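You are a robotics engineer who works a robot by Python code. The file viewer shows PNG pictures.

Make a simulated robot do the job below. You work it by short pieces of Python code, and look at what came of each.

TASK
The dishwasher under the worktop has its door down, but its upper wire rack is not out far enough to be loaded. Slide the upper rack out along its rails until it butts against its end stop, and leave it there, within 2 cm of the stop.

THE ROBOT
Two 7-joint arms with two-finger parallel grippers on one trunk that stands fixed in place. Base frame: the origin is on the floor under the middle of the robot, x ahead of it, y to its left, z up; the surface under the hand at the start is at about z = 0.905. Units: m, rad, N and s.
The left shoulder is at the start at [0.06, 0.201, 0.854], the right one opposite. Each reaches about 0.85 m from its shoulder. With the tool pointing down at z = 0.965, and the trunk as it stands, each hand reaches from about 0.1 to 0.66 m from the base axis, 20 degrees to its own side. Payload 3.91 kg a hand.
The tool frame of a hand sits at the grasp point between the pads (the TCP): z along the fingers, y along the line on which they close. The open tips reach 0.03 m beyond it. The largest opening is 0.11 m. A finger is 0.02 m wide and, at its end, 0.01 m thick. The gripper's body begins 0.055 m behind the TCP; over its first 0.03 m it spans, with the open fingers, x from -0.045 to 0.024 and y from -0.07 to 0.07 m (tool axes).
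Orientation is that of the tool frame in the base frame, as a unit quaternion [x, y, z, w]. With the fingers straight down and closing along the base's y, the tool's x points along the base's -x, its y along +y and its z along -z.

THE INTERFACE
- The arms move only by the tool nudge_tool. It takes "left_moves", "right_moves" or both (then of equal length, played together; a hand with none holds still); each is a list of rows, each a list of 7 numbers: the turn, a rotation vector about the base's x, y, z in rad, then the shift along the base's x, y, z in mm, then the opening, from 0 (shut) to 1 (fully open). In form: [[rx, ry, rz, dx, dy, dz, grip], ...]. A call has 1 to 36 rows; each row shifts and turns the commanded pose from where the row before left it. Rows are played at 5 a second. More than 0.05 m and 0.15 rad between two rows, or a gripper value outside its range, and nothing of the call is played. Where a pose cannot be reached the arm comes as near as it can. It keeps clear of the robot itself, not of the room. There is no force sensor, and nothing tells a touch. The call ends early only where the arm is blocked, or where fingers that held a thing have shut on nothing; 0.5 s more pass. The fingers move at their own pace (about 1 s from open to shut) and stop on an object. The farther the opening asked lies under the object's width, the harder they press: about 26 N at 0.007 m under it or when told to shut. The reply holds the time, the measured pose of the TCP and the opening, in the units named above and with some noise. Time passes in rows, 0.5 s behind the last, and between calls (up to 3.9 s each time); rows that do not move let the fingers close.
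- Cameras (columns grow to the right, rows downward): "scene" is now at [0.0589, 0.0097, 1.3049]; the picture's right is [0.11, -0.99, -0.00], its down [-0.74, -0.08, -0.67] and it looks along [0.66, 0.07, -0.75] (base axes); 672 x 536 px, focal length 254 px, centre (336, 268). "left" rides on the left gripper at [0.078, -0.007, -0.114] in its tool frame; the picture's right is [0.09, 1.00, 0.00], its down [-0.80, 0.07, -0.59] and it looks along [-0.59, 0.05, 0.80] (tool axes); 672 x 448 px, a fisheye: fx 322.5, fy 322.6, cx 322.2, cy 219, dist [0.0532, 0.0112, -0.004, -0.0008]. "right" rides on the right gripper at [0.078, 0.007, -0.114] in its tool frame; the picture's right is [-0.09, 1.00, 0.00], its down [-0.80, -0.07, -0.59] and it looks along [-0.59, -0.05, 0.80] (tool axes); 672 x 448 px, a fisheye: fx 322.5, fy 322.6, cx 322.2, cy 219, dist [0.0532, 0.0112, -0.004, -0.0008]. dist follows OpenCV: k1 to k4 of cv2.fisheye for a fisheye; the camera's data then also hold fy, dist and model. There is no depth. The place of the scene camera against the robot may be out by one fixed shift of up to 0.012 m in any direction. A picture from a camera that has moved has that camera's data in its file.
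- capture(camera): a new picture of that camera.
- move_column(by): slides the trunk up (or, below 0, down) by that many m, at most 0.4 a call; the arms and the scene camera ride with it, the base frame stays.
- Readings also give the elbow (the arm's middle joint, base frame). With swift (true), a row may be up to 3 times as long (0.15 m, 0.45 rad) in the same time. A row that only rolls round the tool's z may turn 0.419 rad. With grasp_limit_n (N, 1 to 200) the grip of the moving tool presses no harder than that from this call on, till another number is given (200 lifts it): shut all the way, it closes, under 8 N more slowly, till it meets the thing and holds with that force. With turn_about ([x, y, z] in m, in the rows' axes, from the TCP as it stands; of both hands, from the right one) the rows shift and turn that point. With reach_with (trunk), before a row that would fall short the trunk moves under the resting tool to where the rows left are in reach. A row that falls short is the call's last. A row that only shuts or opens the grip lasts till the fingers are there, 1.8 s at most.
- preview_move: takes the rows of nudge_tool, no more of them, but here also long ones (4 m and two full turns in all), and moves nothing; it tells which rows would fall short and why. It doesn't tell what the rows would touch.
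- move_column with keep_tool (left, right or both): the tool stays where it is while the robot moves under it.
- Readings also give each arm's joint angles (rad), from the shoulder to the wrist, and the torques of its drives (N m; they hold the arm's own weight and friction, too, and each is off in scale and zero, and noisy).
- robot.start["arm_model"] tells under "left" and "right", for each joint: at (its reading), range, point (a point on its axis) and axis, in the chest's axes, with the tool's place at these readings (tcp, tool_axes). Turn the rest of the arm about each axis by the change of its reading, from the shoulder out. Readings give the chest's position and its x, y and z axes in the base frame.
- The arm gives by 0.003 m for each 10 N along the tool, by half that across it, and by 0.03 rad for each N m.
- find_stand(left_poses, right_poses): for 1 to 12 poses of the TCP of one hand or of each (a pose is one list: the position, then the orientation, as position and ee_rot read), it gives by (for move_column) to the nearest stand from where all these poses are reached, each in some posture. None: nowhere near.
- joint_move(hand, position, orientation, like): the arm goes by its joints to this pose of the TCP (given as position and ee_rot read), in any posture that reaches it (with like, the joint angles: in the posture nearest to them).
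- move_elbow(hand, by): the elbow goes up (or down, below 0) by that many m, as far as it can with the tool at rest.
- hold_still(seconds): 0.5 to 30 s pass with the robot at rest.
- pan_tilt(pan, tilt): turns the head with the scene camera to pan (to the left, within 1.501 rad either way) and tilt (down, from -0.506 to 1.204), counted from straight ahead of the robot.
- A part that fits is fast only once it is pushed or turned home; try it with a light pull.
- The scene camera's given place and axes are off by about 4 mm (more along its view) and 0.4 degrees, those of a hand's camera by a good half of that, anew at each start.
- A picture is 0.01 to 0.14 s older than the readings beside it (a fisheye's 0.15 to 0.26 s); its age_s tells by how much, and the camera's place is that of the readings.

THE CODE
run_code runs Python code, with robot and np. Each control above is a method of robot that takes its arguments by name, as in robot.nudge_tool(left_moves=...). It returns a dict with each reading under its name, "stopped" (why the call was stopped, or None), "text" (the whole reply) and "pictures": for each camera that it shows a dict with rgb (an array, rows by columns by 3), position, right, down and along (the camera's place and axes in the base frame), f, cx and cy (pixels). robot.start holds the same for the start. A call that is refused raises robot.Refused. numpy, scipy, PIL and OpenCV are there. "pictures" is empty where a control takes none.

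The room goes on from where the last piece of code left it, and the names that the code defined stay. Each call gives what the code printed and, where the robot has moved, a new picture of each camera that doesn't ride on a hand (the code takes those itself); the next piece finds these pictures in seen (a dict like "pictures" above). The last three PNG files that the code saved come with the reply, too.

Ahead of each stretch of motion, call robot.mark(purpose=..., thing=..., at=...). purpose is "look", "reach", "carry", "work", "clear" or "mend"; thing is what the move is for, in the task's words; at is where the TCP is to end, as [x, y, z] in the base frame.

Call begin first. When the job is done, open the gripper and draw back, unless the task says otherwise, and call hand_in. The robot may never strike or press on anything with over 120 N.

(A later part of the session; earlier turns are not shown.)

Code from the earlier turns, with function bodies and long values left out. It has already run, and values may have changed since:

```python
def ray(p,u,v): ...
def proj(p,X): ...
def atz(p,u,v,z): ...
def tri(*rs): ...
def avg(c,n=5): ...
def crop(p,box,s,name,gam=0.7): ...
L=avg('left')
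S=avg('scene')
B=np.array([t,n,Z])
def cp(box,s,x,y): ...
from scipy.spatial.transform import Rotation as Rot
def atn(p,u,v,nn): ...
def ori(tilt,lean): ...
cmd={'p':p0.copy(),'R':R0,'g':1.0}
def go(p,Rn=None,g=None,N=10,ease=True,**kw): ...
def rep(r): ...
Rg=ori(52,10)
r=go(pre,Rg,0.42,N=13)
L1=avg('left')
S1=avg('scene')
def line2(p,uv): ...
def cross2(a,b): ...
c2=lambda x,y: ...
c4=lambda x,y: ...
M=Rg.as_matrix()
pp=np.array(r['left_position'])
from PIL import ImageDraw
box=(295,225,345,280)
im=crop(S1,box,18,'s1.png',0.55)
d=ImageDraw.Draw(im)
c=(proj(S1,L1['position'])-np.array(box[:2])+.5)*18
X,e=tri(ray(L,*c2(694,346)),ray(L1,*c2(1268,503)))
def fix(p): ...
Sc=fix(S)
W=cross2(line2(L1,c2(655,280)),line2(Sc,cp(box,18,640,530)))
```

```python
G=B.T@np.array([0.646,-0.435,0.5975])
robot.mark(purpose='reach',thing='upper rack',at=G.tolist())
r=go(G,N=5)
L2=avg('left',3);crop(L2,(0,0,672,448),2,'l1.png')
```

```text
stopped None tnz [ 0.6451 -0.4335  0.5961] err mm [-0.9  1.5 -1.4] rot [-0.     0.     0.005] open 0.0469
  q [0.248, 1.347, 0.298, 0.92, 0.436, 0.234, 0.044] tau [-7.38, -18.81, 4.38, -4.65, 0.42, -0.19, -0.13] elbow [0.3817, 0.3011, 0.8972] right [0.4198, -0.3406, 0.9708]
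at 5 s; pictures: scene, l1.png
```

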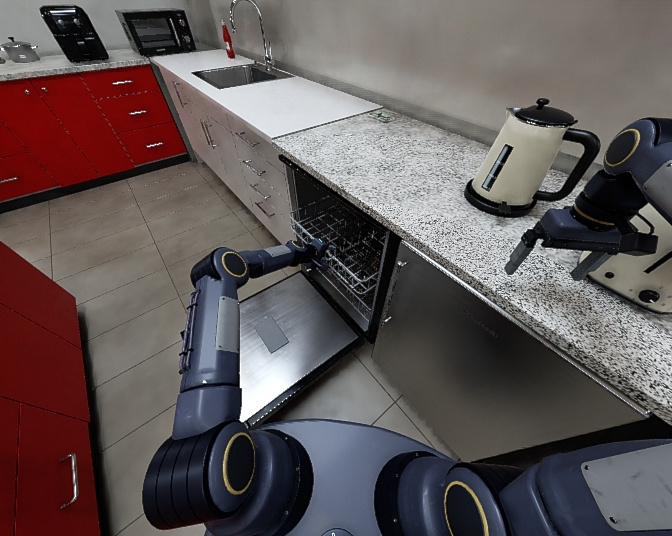

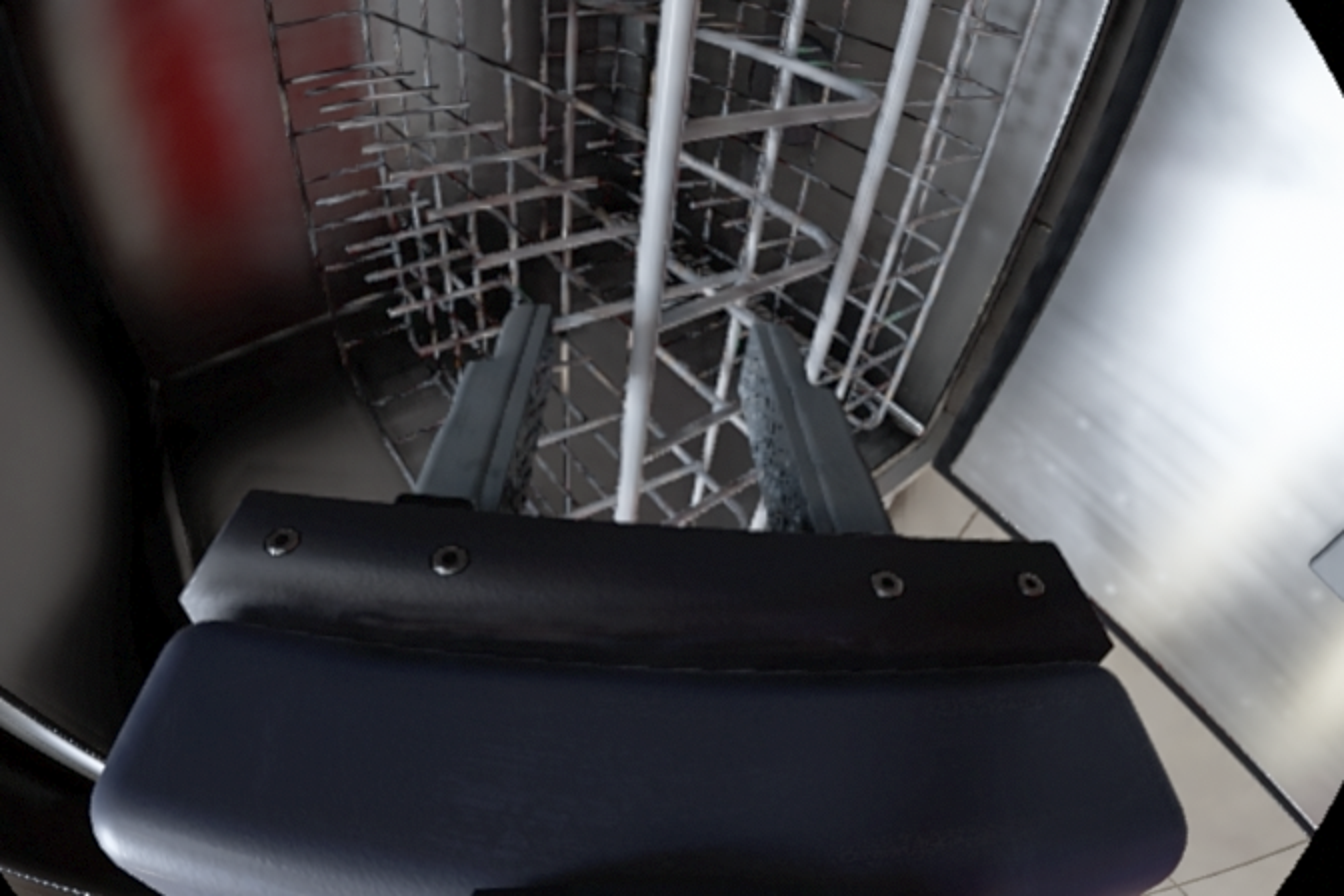

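```python
for a,b in [((690,90),(686,131)),((668,230),(657,324)),((826,78),(874,106)),((798,192),(833,255)),((578,253),(556,325)),((655,346),(646,457))]:
    X,e=tri(ray(L1,*c2(*a)),ray(L2,*c2(*b)));print((B@X).round(4),e,'tool',(M.T@(X-r['left_position'])).round(4))
print([(M.T@(atn(L2,*c2(*l),-0.445)-r['left_position'])).round(4) for l in [(678,10),(655,220),(636,410),(627,510)]])
```

```text
[ 0.5886 -0.4429  0.5862] [0.0003, 0.0003] tool [0.058  0.002  0.0035]
[ 0.6334 -0.4448  0.5858] [0.0001, 0.0001] tool [0.0142 0.0012 0.013 ]
[ 0.5905 -0.4483  0.5201] [0.0001, 0.0001] tool [0.0639 0.0508 0.0481]
[ 0.6312 -0.4442  0.5261] [0.0002, 0.0002] tool [0.0227 0.0486 0.0483]
[ 0.6763 -0.5063  0.5761] [0.0015, 0.0015] tool [-0.0186 -0.0291  0.074 ]
[ 0.6837 -0.4485  0.581 ] [0.0005, 0.0005] tool [-0.0343  0.0026  0.0275]
[array([ 0.0788, -0.0022, -0.0009]), array([ 0.0399, -0.002 ,  0.0062]), array([-0.0106, -0.0015,  0.0155]), array([-0.0509, -0.0009,  0.0231])]
at 5 s; pictures: none, as the robot has not moved
```

```python
G=B.T@np.array([0.654,-0.4425,0.593])
robot.mark(purpose='reach',thing='upper rack',at=G.tolist())
dp=(G-cmd['p'])*1000
r=robot.nudge_tool(left_moves=[[0,0,0,*(dp*.6),0.34],[0,0,0,*(dp*.4),0.2],[0,0,0,0,0,0,0]],grasp_limit_n=20)
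cmd.update(p=G,g=0.0);rep(r)
L3=avg('left',3);crop(L3,(0,0,672,448),2,'l1.png')
```

```text
stopped None tnz [ 0.6541 -0.4411  0.5926] err mm [ 0.1  1.4 -0.4] rot [0.002 0.    0.008] open 0.0204
  q [0.223, 1.384, 0.265, 0.838, 0.436, 0.271, 0.07] tau [-7.39, -18.14, 3.97, -4.58, 0.58, 0.12, -0.16] elbow [0.3833, 0.2908, 0.8861] right [0.4198, -0.3406, 0.9708]
at 7 s; pictures: scene, l1.png
```

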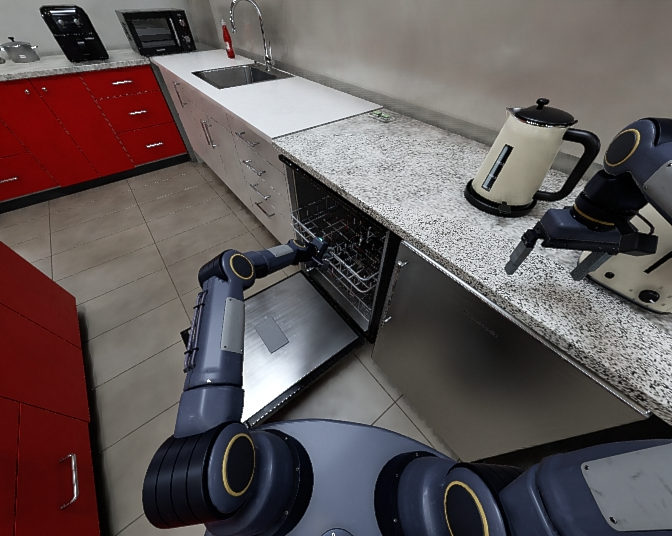

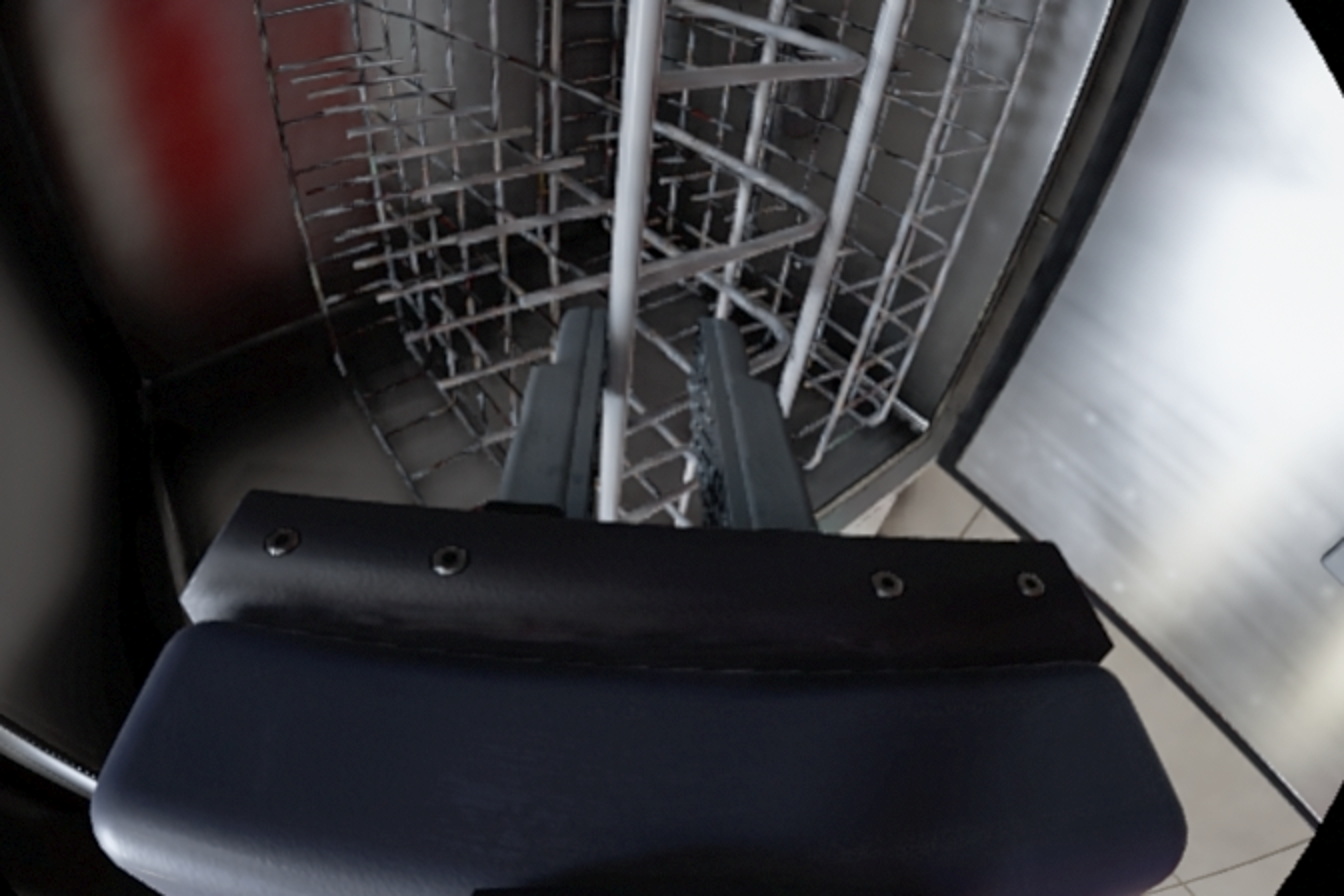

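```python
box=(260,110,420,280);im=crop(L3,box,6,'l1.png',0.6);d=ImageDraw.Draw(im)
pp=np.array(r['left_position']);Mm=Rot.from_quat(r['left_ee_rot']).as_matrix()
for sgn in (-1,1):
    pts=[tuple((proj(L3,pp+zz*Mm[:,2]+sgn*yy*Mm[:,1]+xx*Mm[:,0])-np.array(box[:2])+.5)*6) for xx,yy,zz in [(.01,.0102,0),(.01,.0102,.03),(-.01,.0102,.03),(-.01,.0102,0)]]
    d.line(pts,fill='red')
im.save('l2.png')
for z in (0.586,0.592):
  print(z,[(B@atz(p,*c2(*l),z)).round(4) for p,l in [(L1,(668,230)),(L2,(657,324)),(L3,(637,281)),(L1,(655,346)),(L2,(646,457)),(L3,(627,425))]])
  print(z,[(B@atz(p,*c2(*l),z-0.06)).round(4) for p,l in [(L1,(798,192)),(L2,(833,255)),(L3,(820,222))]])
S3=avg('scene');crop(S3,(270,180,400,320),8,'s1.png')
```

```text
0.586 [array([ 0.6332, -0.4445,  0.586 ]), array([ 0.6332, -0.4448,  0.586 ]), array([ 0.6303, -0.4534,  0.586 ]), array([ 0.6784, -0.4438,  0.586 ]), array([ 0.6749, -0.4424,  0.586 ]), array([ 0.6718, -0.452 ,  0.586 ])]
0.586 [array([ 0.6314, -0.4445,  0.526 ]), array([ 0.6311, -0.4441,  0.526 ]), array([ 0.6305, -0.4539,  0.526 ])]
0.592 [array([ 0.6285, -0.4379,  0.592 ]), array([ 0.6267, -0.4382,  0.592 ]), array([ 0.6243, -0.4463,  0.592 ]), array([ 0.6714, -0.4372,  0.592 ]), array([ 0.6651, -0.436 ,  0.592 ]), array([ 0.6623, -0.4449,  0.592 ])]
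0.592 [array([ 0.6284, -0.4401,  0.532 ]), array([ 0.6275, -0.4404,  0.532 ]), array([ 0.6272, -0.45  ,  0.532 ])]
at 7 s; pictures: l1.png, l2.png, s1.png
```

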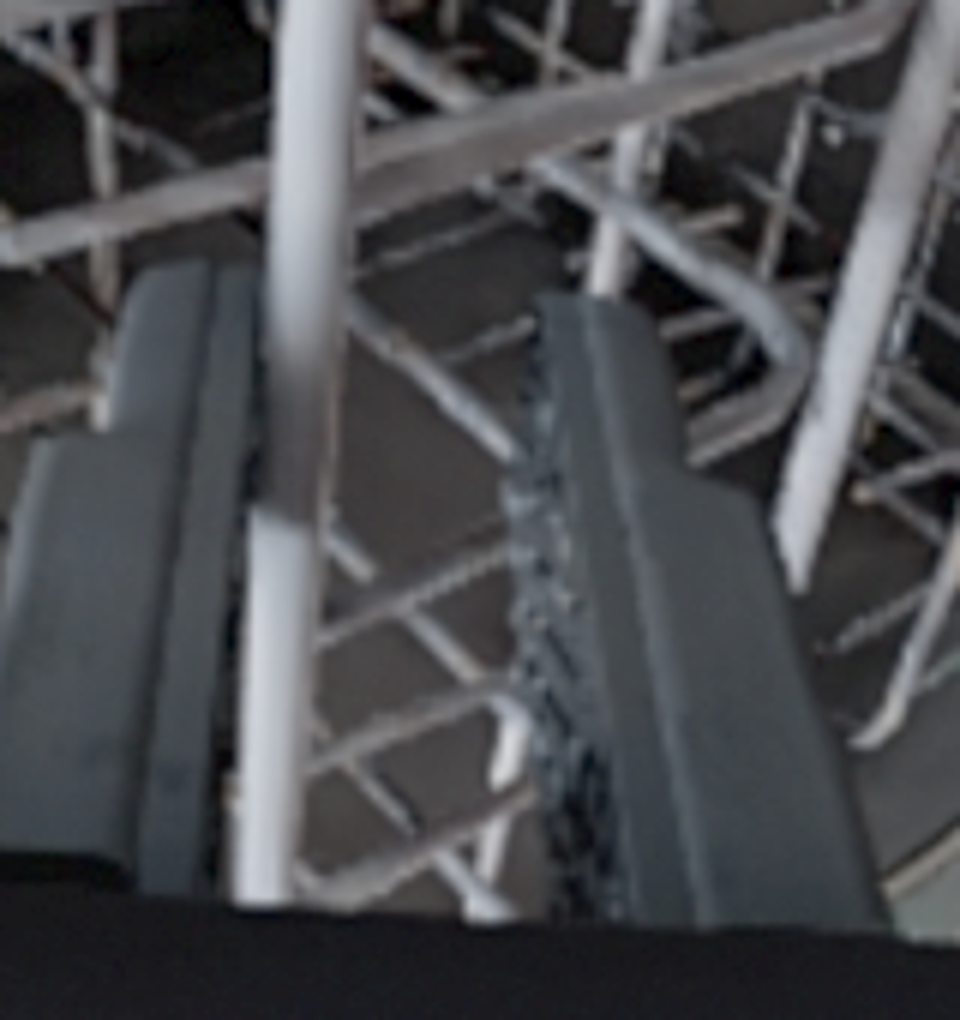

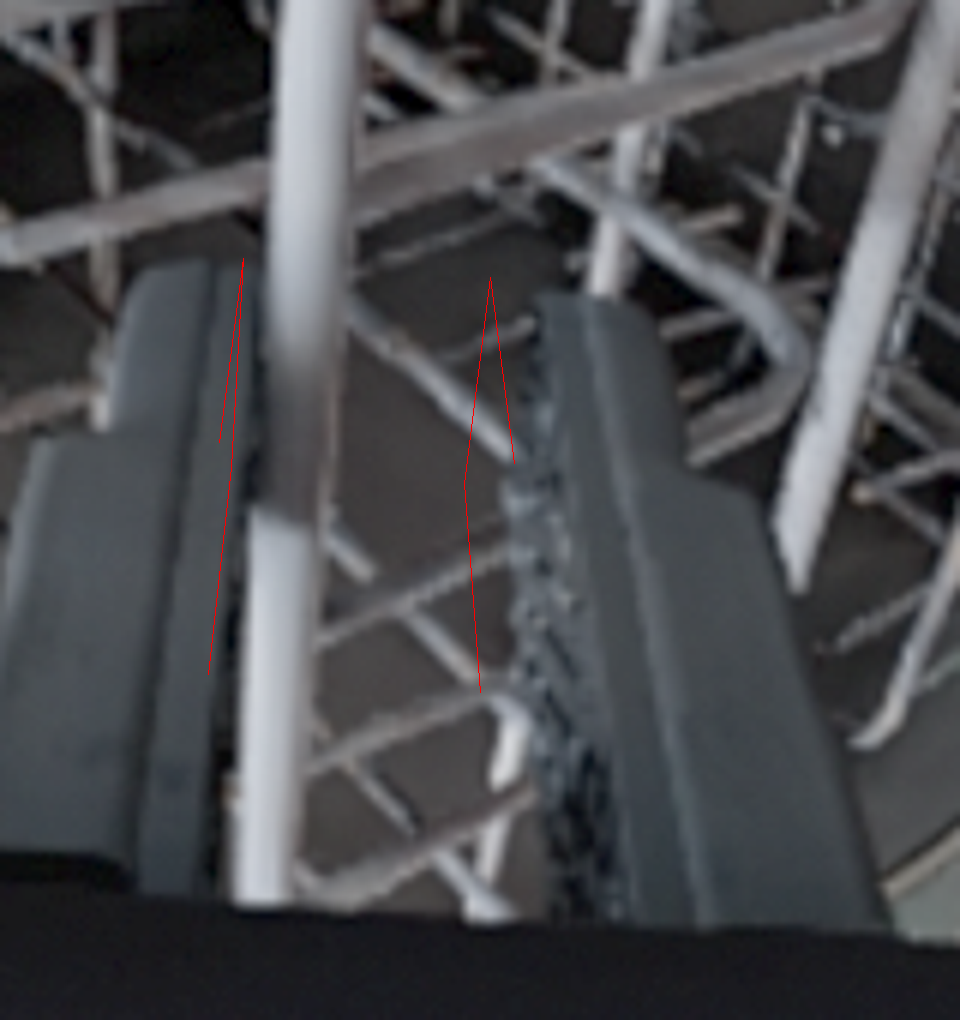

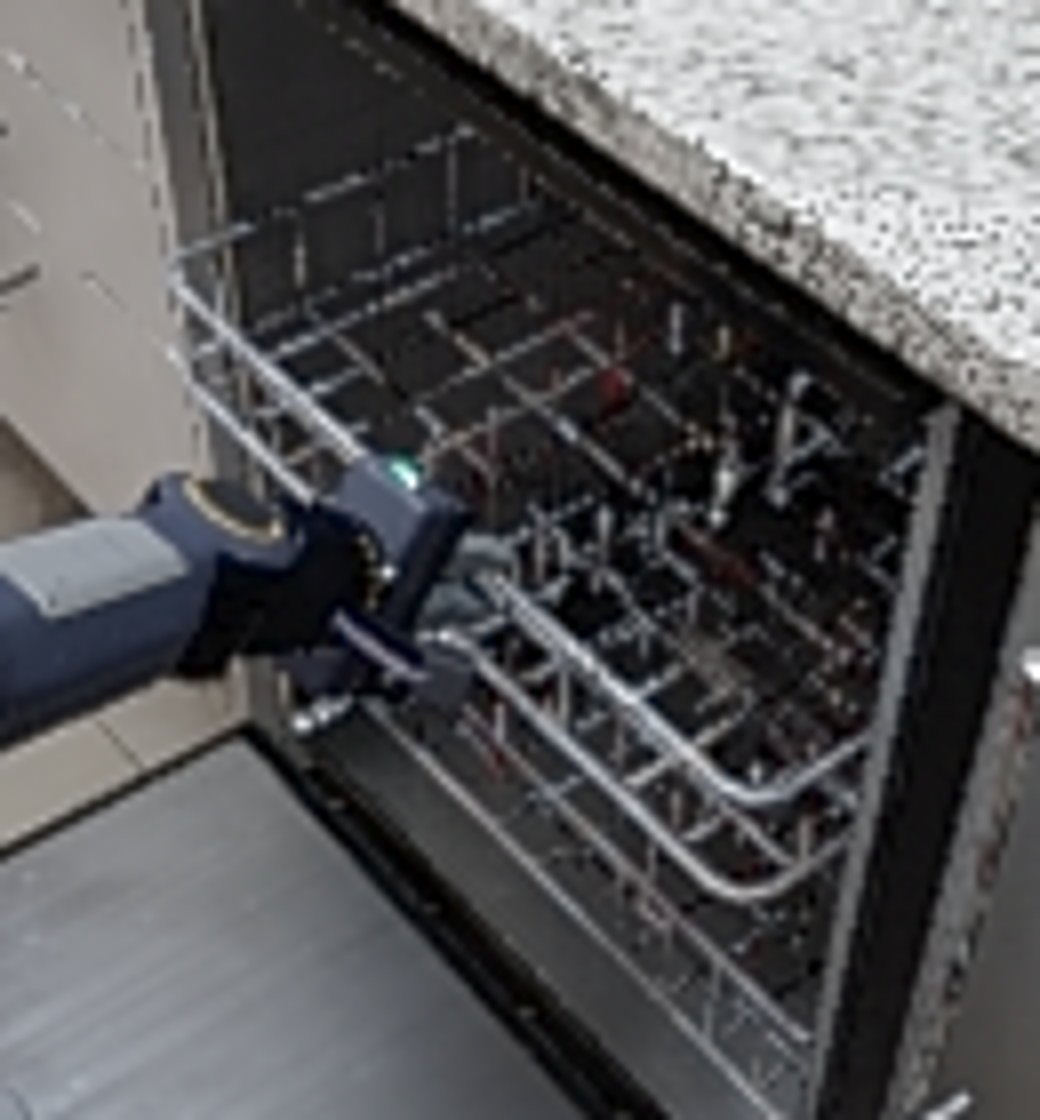

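```python
a2=np.radians(44.4);n2=np.array([-np.sin(a2),np.cos(a2),0])
robot.mark(purpose='work',thing='upper rack',at=(G+0.30*n2).tolist())
r=go(G+0.14*n2,N=10)
L4=avg('left',3);crop(L4,(0,0,672,448),2,'l1.png')
S4=avg('scene');crop(S4,(230,170,410,330),6,'s1.png')
```

```text
stopped None tnz [ 0.6524 -0.3022  0.5937] err mm [-0.6  0.3  0.7] rot [ 0.004  0.005 -0.   ] open 0.0181
  q [0.628, 1.18, 0.531, 1.316, 0.377, 0.155, -0.195] tau [-4.74, -17.77, 5.46, -4.18, 0.39, -0.36, -0.09] elbow [0.315, 0.4193, 0.9118] right [0.4198, -0.3405, 0.9708]
at 9 s; pictures: scene, l1.png, s1.png
```

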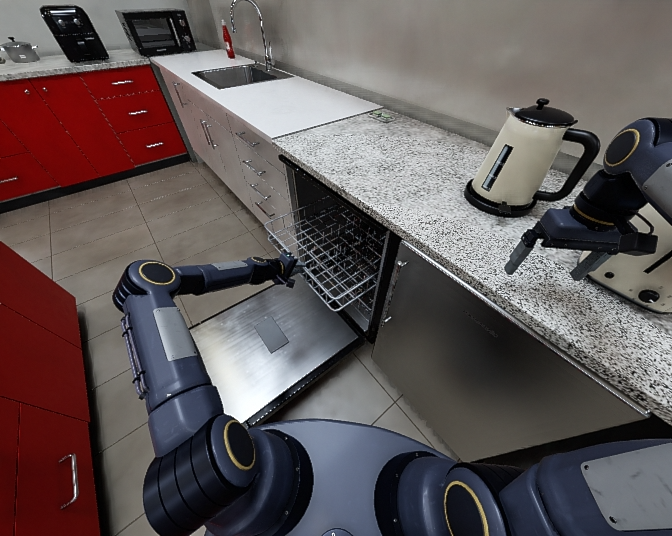

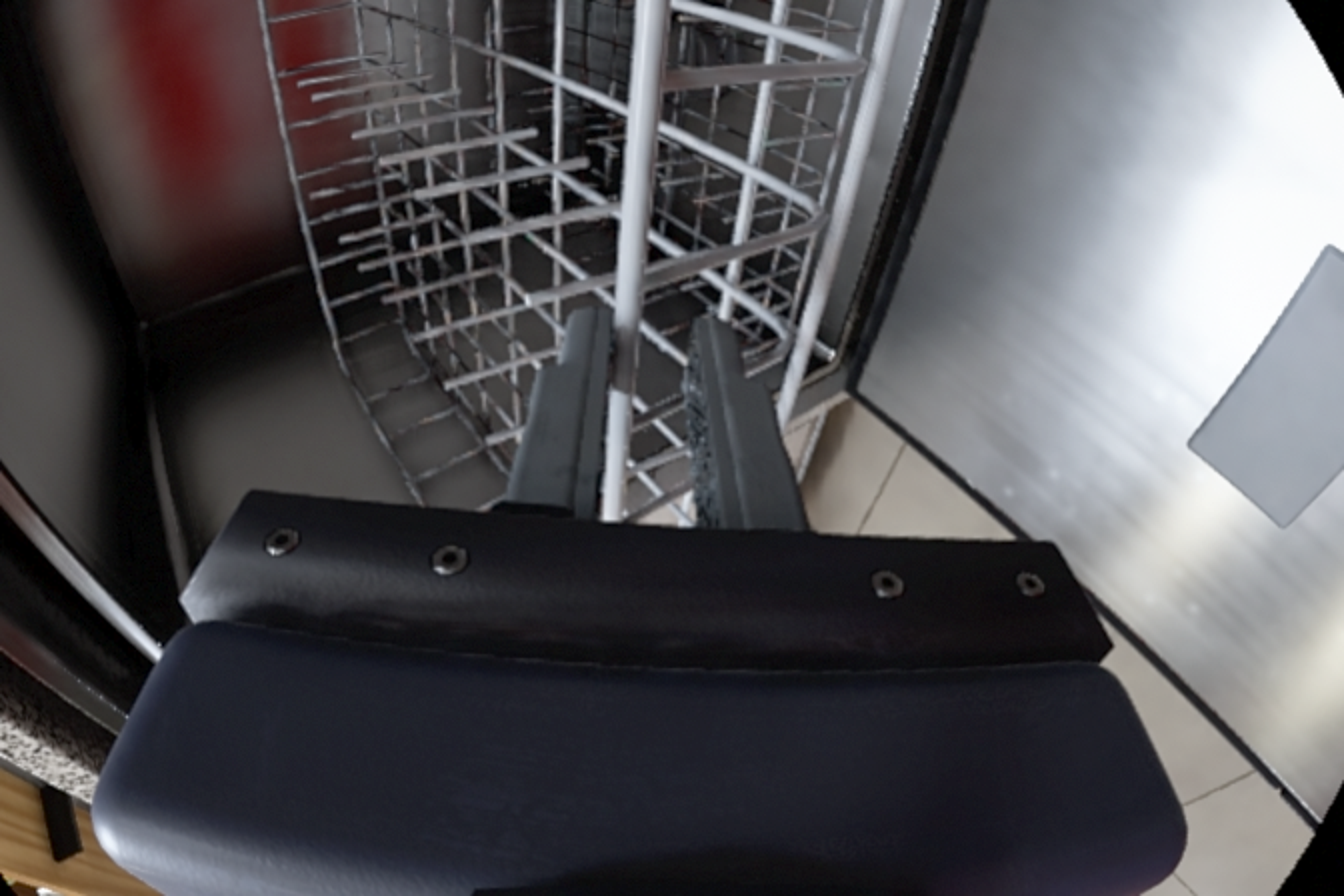

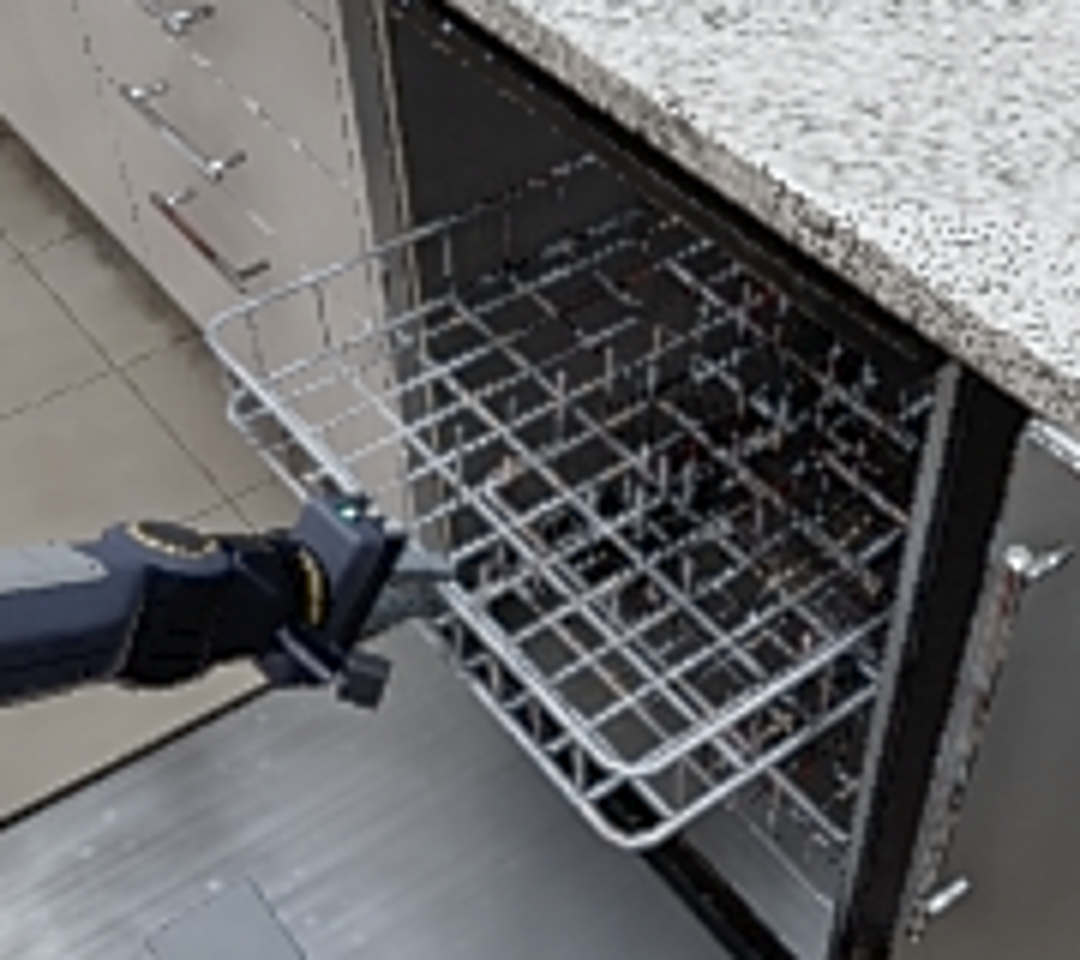

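```python
o0=r['left_opening'];dist=0.14
for i in range(13):
    dist+=0.017
    r=go(G+dist*n2,N=1)
    lag=(cmd['p']-r['left_position'])@n2
    if r['stopped'] or lag>0.0022 or abs(r['left_opening']-o0)>0.0025: break
    o0=r['left_opening']
print(dist)
L5=avg('left',3);crop(L5,(0,0,672,448),2,'l1.png')
S5=avg('scene');crop(S5,(190,170,410,370),5,'s1.png')
```

```text
stopped None tnz [ 0.6508 -0.2851  0.5952] err mm [-2.1  0.4  2.2] rot [0.003 0.007 0.001] open 0.0179
  q [0.677, 1.164, 0.553, 1.354, 0.368, 0.155, -0.216] tau [-5.55, -17.11, 5.16, -4.1, 0.51, -0.46, -0.01] elbow [0.3018, 0.4295, 0.9146] right [0.4196, -0.3403, 0.971]
stopped None tnz [ 0.652  -0.2683  0.5943] err mm [-0.8  0.2  1.3] rot [ 0.001  0.003 -0.001] open 0.0178
  q [0.733, 1.15, 0.581, 1.395, 0.356, 0.154, -0.241] tau [-5.43, -16.1, 4.64, -4.1, 0.48, -0.43, -0.03] elbow [0.2918, 0.4421, 0.9143] right [0.4195, -0.3403, 0.971]
stopped None tnz [ 0.6514 -0.2505  0.5939] err mm [-1.3  1.   0.9] rot [ 0.001  0.003 -0.005] open 0.0178
  q [0.784, 1.138, 0.602, 1.426, 0.347, 0.164, -0.262] tau [-4.74, -16.55, 4.27, -4.57, 0.42, -0.82, -0.05] elbow [0.2785, 0.4539, 0.9131] right [0.4197, -0.3403, 0.9714]
stopped None tnz [ 0.6506 -0.2343  0.5945] err mm [-2.   0.2  1.5] rot [0.003 0.007 0.001] open 0.0174
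  q [0.829, 1.121, 0.62, 1.461, 0.34, 0.166, -0.279] tau [-5.3, -16.59, 5.65, -4.52, 0.5, -0.39, 0.01] elbow [0.267, 0.4631, 0.9147] right [0.42, -0.3401, 0.9714]
stopped None tnz [ 0.6503 -0.2155  0.5958] err mm [-2.1  2.   2.8] rot [ 0.002  0.005 -0.002] open 0.0173
  q [0.88, 1.11, 0.639, 1.485, 0.33, 0.182, -0.298] tau [-4.22, -16.29, 4.89, -4.34, 0.49, -0.8, -0.04] elbow [0.2557, 0.4747, 0.9131] right [0.419, -0.34, 0.9716]
stopped None tnz [ 0.6486 -0.1993  0.595 ] err mm [-3.7  1.2  2. ] rot [ 0.001  0.002 -0.003] open 0.0173
  q [0.927, 1.098, 0.656, 1.511, 0.321, 0.192, -0.318] tau [-4.19, -16.06, 4.92, -4.23, 0.44, -0.68, -0.04] elbow [0.2418, 0.4791, 0.9158] right [0.4192, -0.3398, 0.9717]
stopped None tnz [ 0.6492 -0.1828  0.5942] err mm [-3.   0.7  1.2] rot [-0.001  0.003 -0.004] open 0.0171
  q [0.974, 1.087, 0.67, 1.532, 0.314, 0.208, -0.335] tau [-4.17, -16.02, 4.95, -4.5, 0.46, -0.76, -0.04] elbow [0.2271, 0.4877, 0.9161] right [0.4191, -0.3398, 0.9717]
stopped None tnz [ 0.6489 -0.1668  0.5952] err mm [-3.2 -0.2  2.2] rot [-0.001  0.004 -0.006] open 0.0171
  q [1.019, 1.079, 0.684, 1.548, 0.307, 0.229, -0.353] tau [-3.15, -15.9, 4.18, -5.39, 0.35, -1.29, -0.02] elbow [0.2156, 0.4944, 0.9153] right [0.4189, -0.3398, 0.9717]
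stopped None tnz [ 0.6485 -0.1487  0.5957] err mm [-3.5  0.8  2.7] rot [-0.004  0.006 -0.006] open 0.0171
  q [1.068, 1.065, 0.696, 1.567, 0.3, 0.248, -0.37] tau [-3.28, -16.22, 4.94, -5.03, 0.53, -1.21, -0.08] elbow [0.2021, 0.4995, 0.9187] right [0.4192, -0.3398, 0.9716]
stopped None tnz [ 0.6496 -0.1307  0.5949] err mm [-2.2  1.8  1.9] rot [-0.004  0.006 -0.006] open 0.0168
  q [1.112, 1.054, 0.707, 1.581, 0.293, 0.272, -0.387] tau [-3.17, -16.3, 5.05, -5.28, 0.51, -1.35, -0.06] elbow [0.1916, 0.5082, 0.9186] right [0.4191, -0.3398, 0.9717]
stopped None tnz [ 0.6484 -0.1177  0.5952] err mm [-3.3 -2.2  2.2] rot [-0.007  0.004 -0.011] open 0.0168
  q [1.148, 1.047, 0.714, 1.583, 0.286, 0.304, -0.4] tau [-2.27, -16.81, 4.21, -7.47, 0.45, -2.11, -0.06] elbow [0.1817, 0.5117, 0.9215] right [0.4188, -0.34, 0.9717]
stopped None tnz [ 0.6488 -0.1078  0.5975] err mm [-2.8 -9.3  4.5] rot [-0.015 -0.011 -0.004] open 0.0139
  q [1.197, 1.049, 0.745, 1.6, 0.284, 0.305, -0.428] tau [6.66, -15.91, -2.71, -5.24, -0.54, -1.99, -0.23] elbow [0.1655, 0.5157, 0.9158] right [0.4194, -0.3405, 0.9714]
0.3440000000000002
at 17 s; pictures: scene, l1.png, s1.png
```

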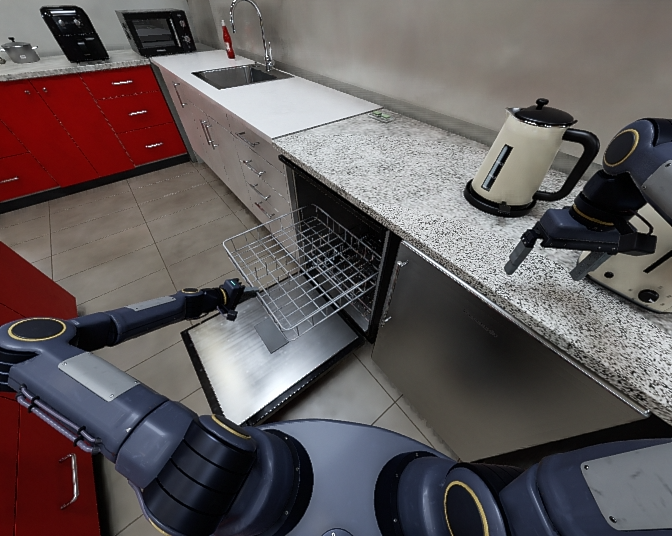

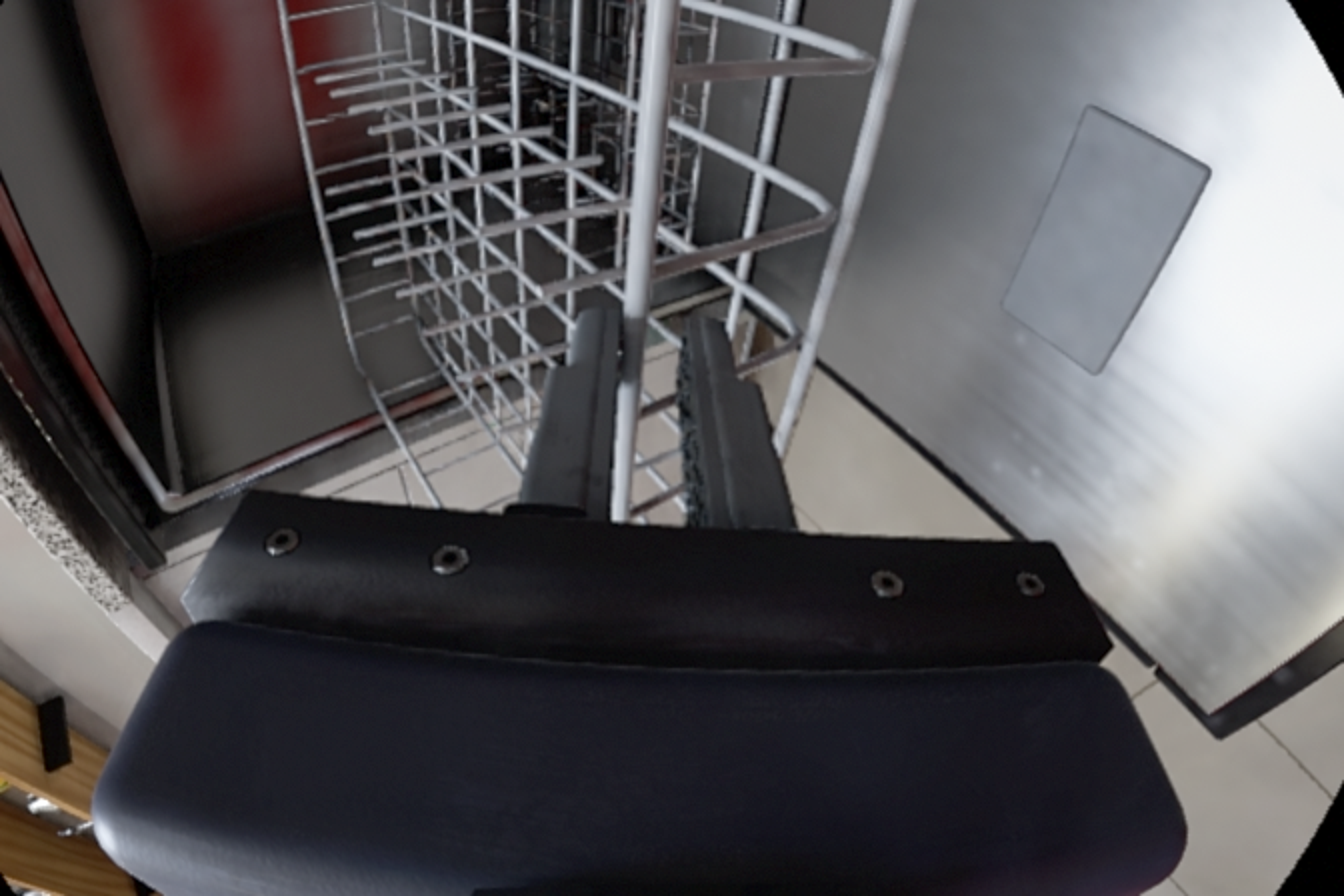

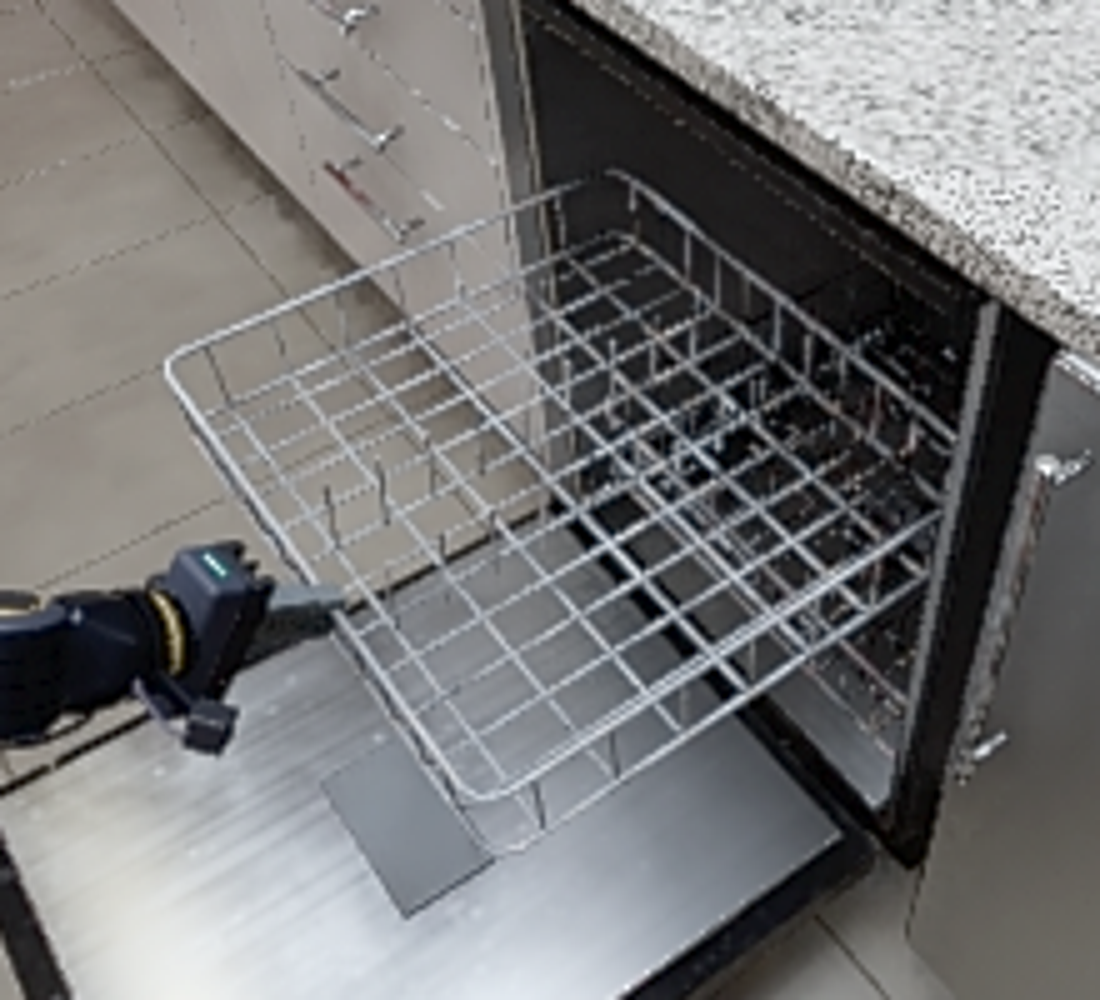

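```python
p1=cmd['p']-0.007*n2+np.array([0,0,0.002])
end=p1-0.11*M[:,2]+np.array([0,0,0.02])
print(robot.preview_move(left_moves=[[0,0,0,*((end-cmd['p'])*1000),0.5]])['text'])
robot.mark(purpose='clear',thing='upper rack',at=end.tolist())
s=0.5-0.5*np.cos(np.pi*np.linspace(0,1,7))
rows=[[0,0,0,*((p1-cmd['p'])*1000),0.2],[0,0,0,0,0,0,0.5]]+[[0,0,0,*((end-p1)*1000*(s[i+1]-s[i])),float(min(1,0.5+0.5*s[i+1]**2))] for i in range(6)]
r=robot.nudge_tool(left_moves=rows);cmd.update(p=end,g=1.0);rep(r)
L6=avg('left',3);crop(L6,(0,0,672,448),2,'l1.png')
S6=avg('scene');crop(S6,(190,170,410,370),5,'s1.png')
```

```text
every row is in reach
stopped None tnz [ 0.6309 -0.019   0.6824] err mm [-1.7  1.2  0.7] rot [-0.003 -0.     0.007] open 0.1095
  q [1.445, 0.757, 0.843, 1.758, 0.335, 0.49, -0.412] tau [-2.48, -13.85, 5.88, -2.8, 0.66, 0.31, -0.13] elbow [0.0901, 0.4998, 1.0054] right [0.4195, -0.3395, 0.9718]
at 19 s; pictures: scene, l1.png, s1.png
```

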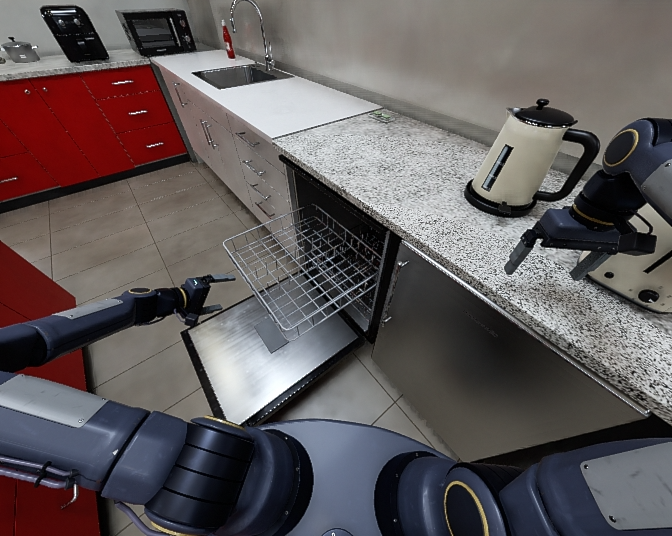

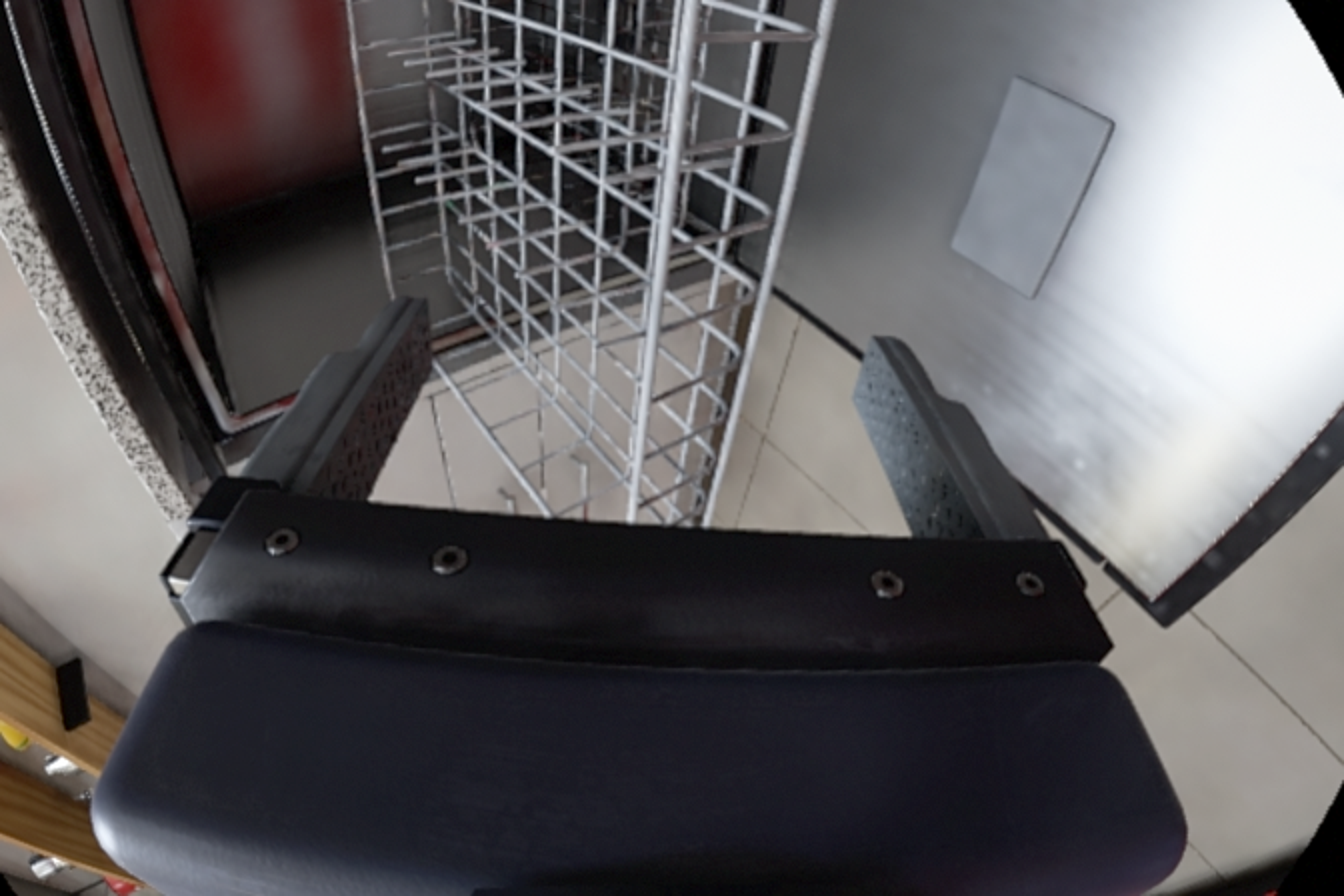

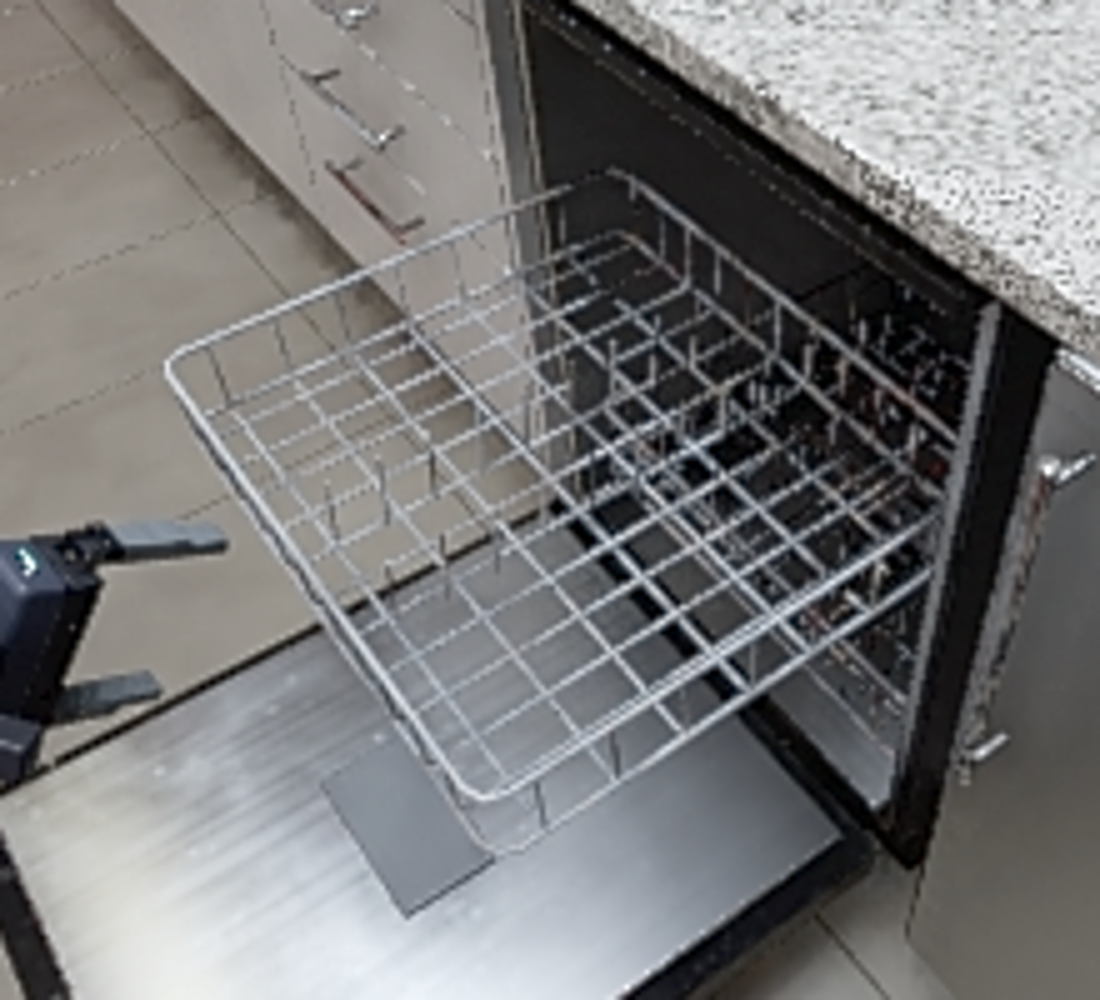

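Request:
hand_in()

```text
Handed in.
```

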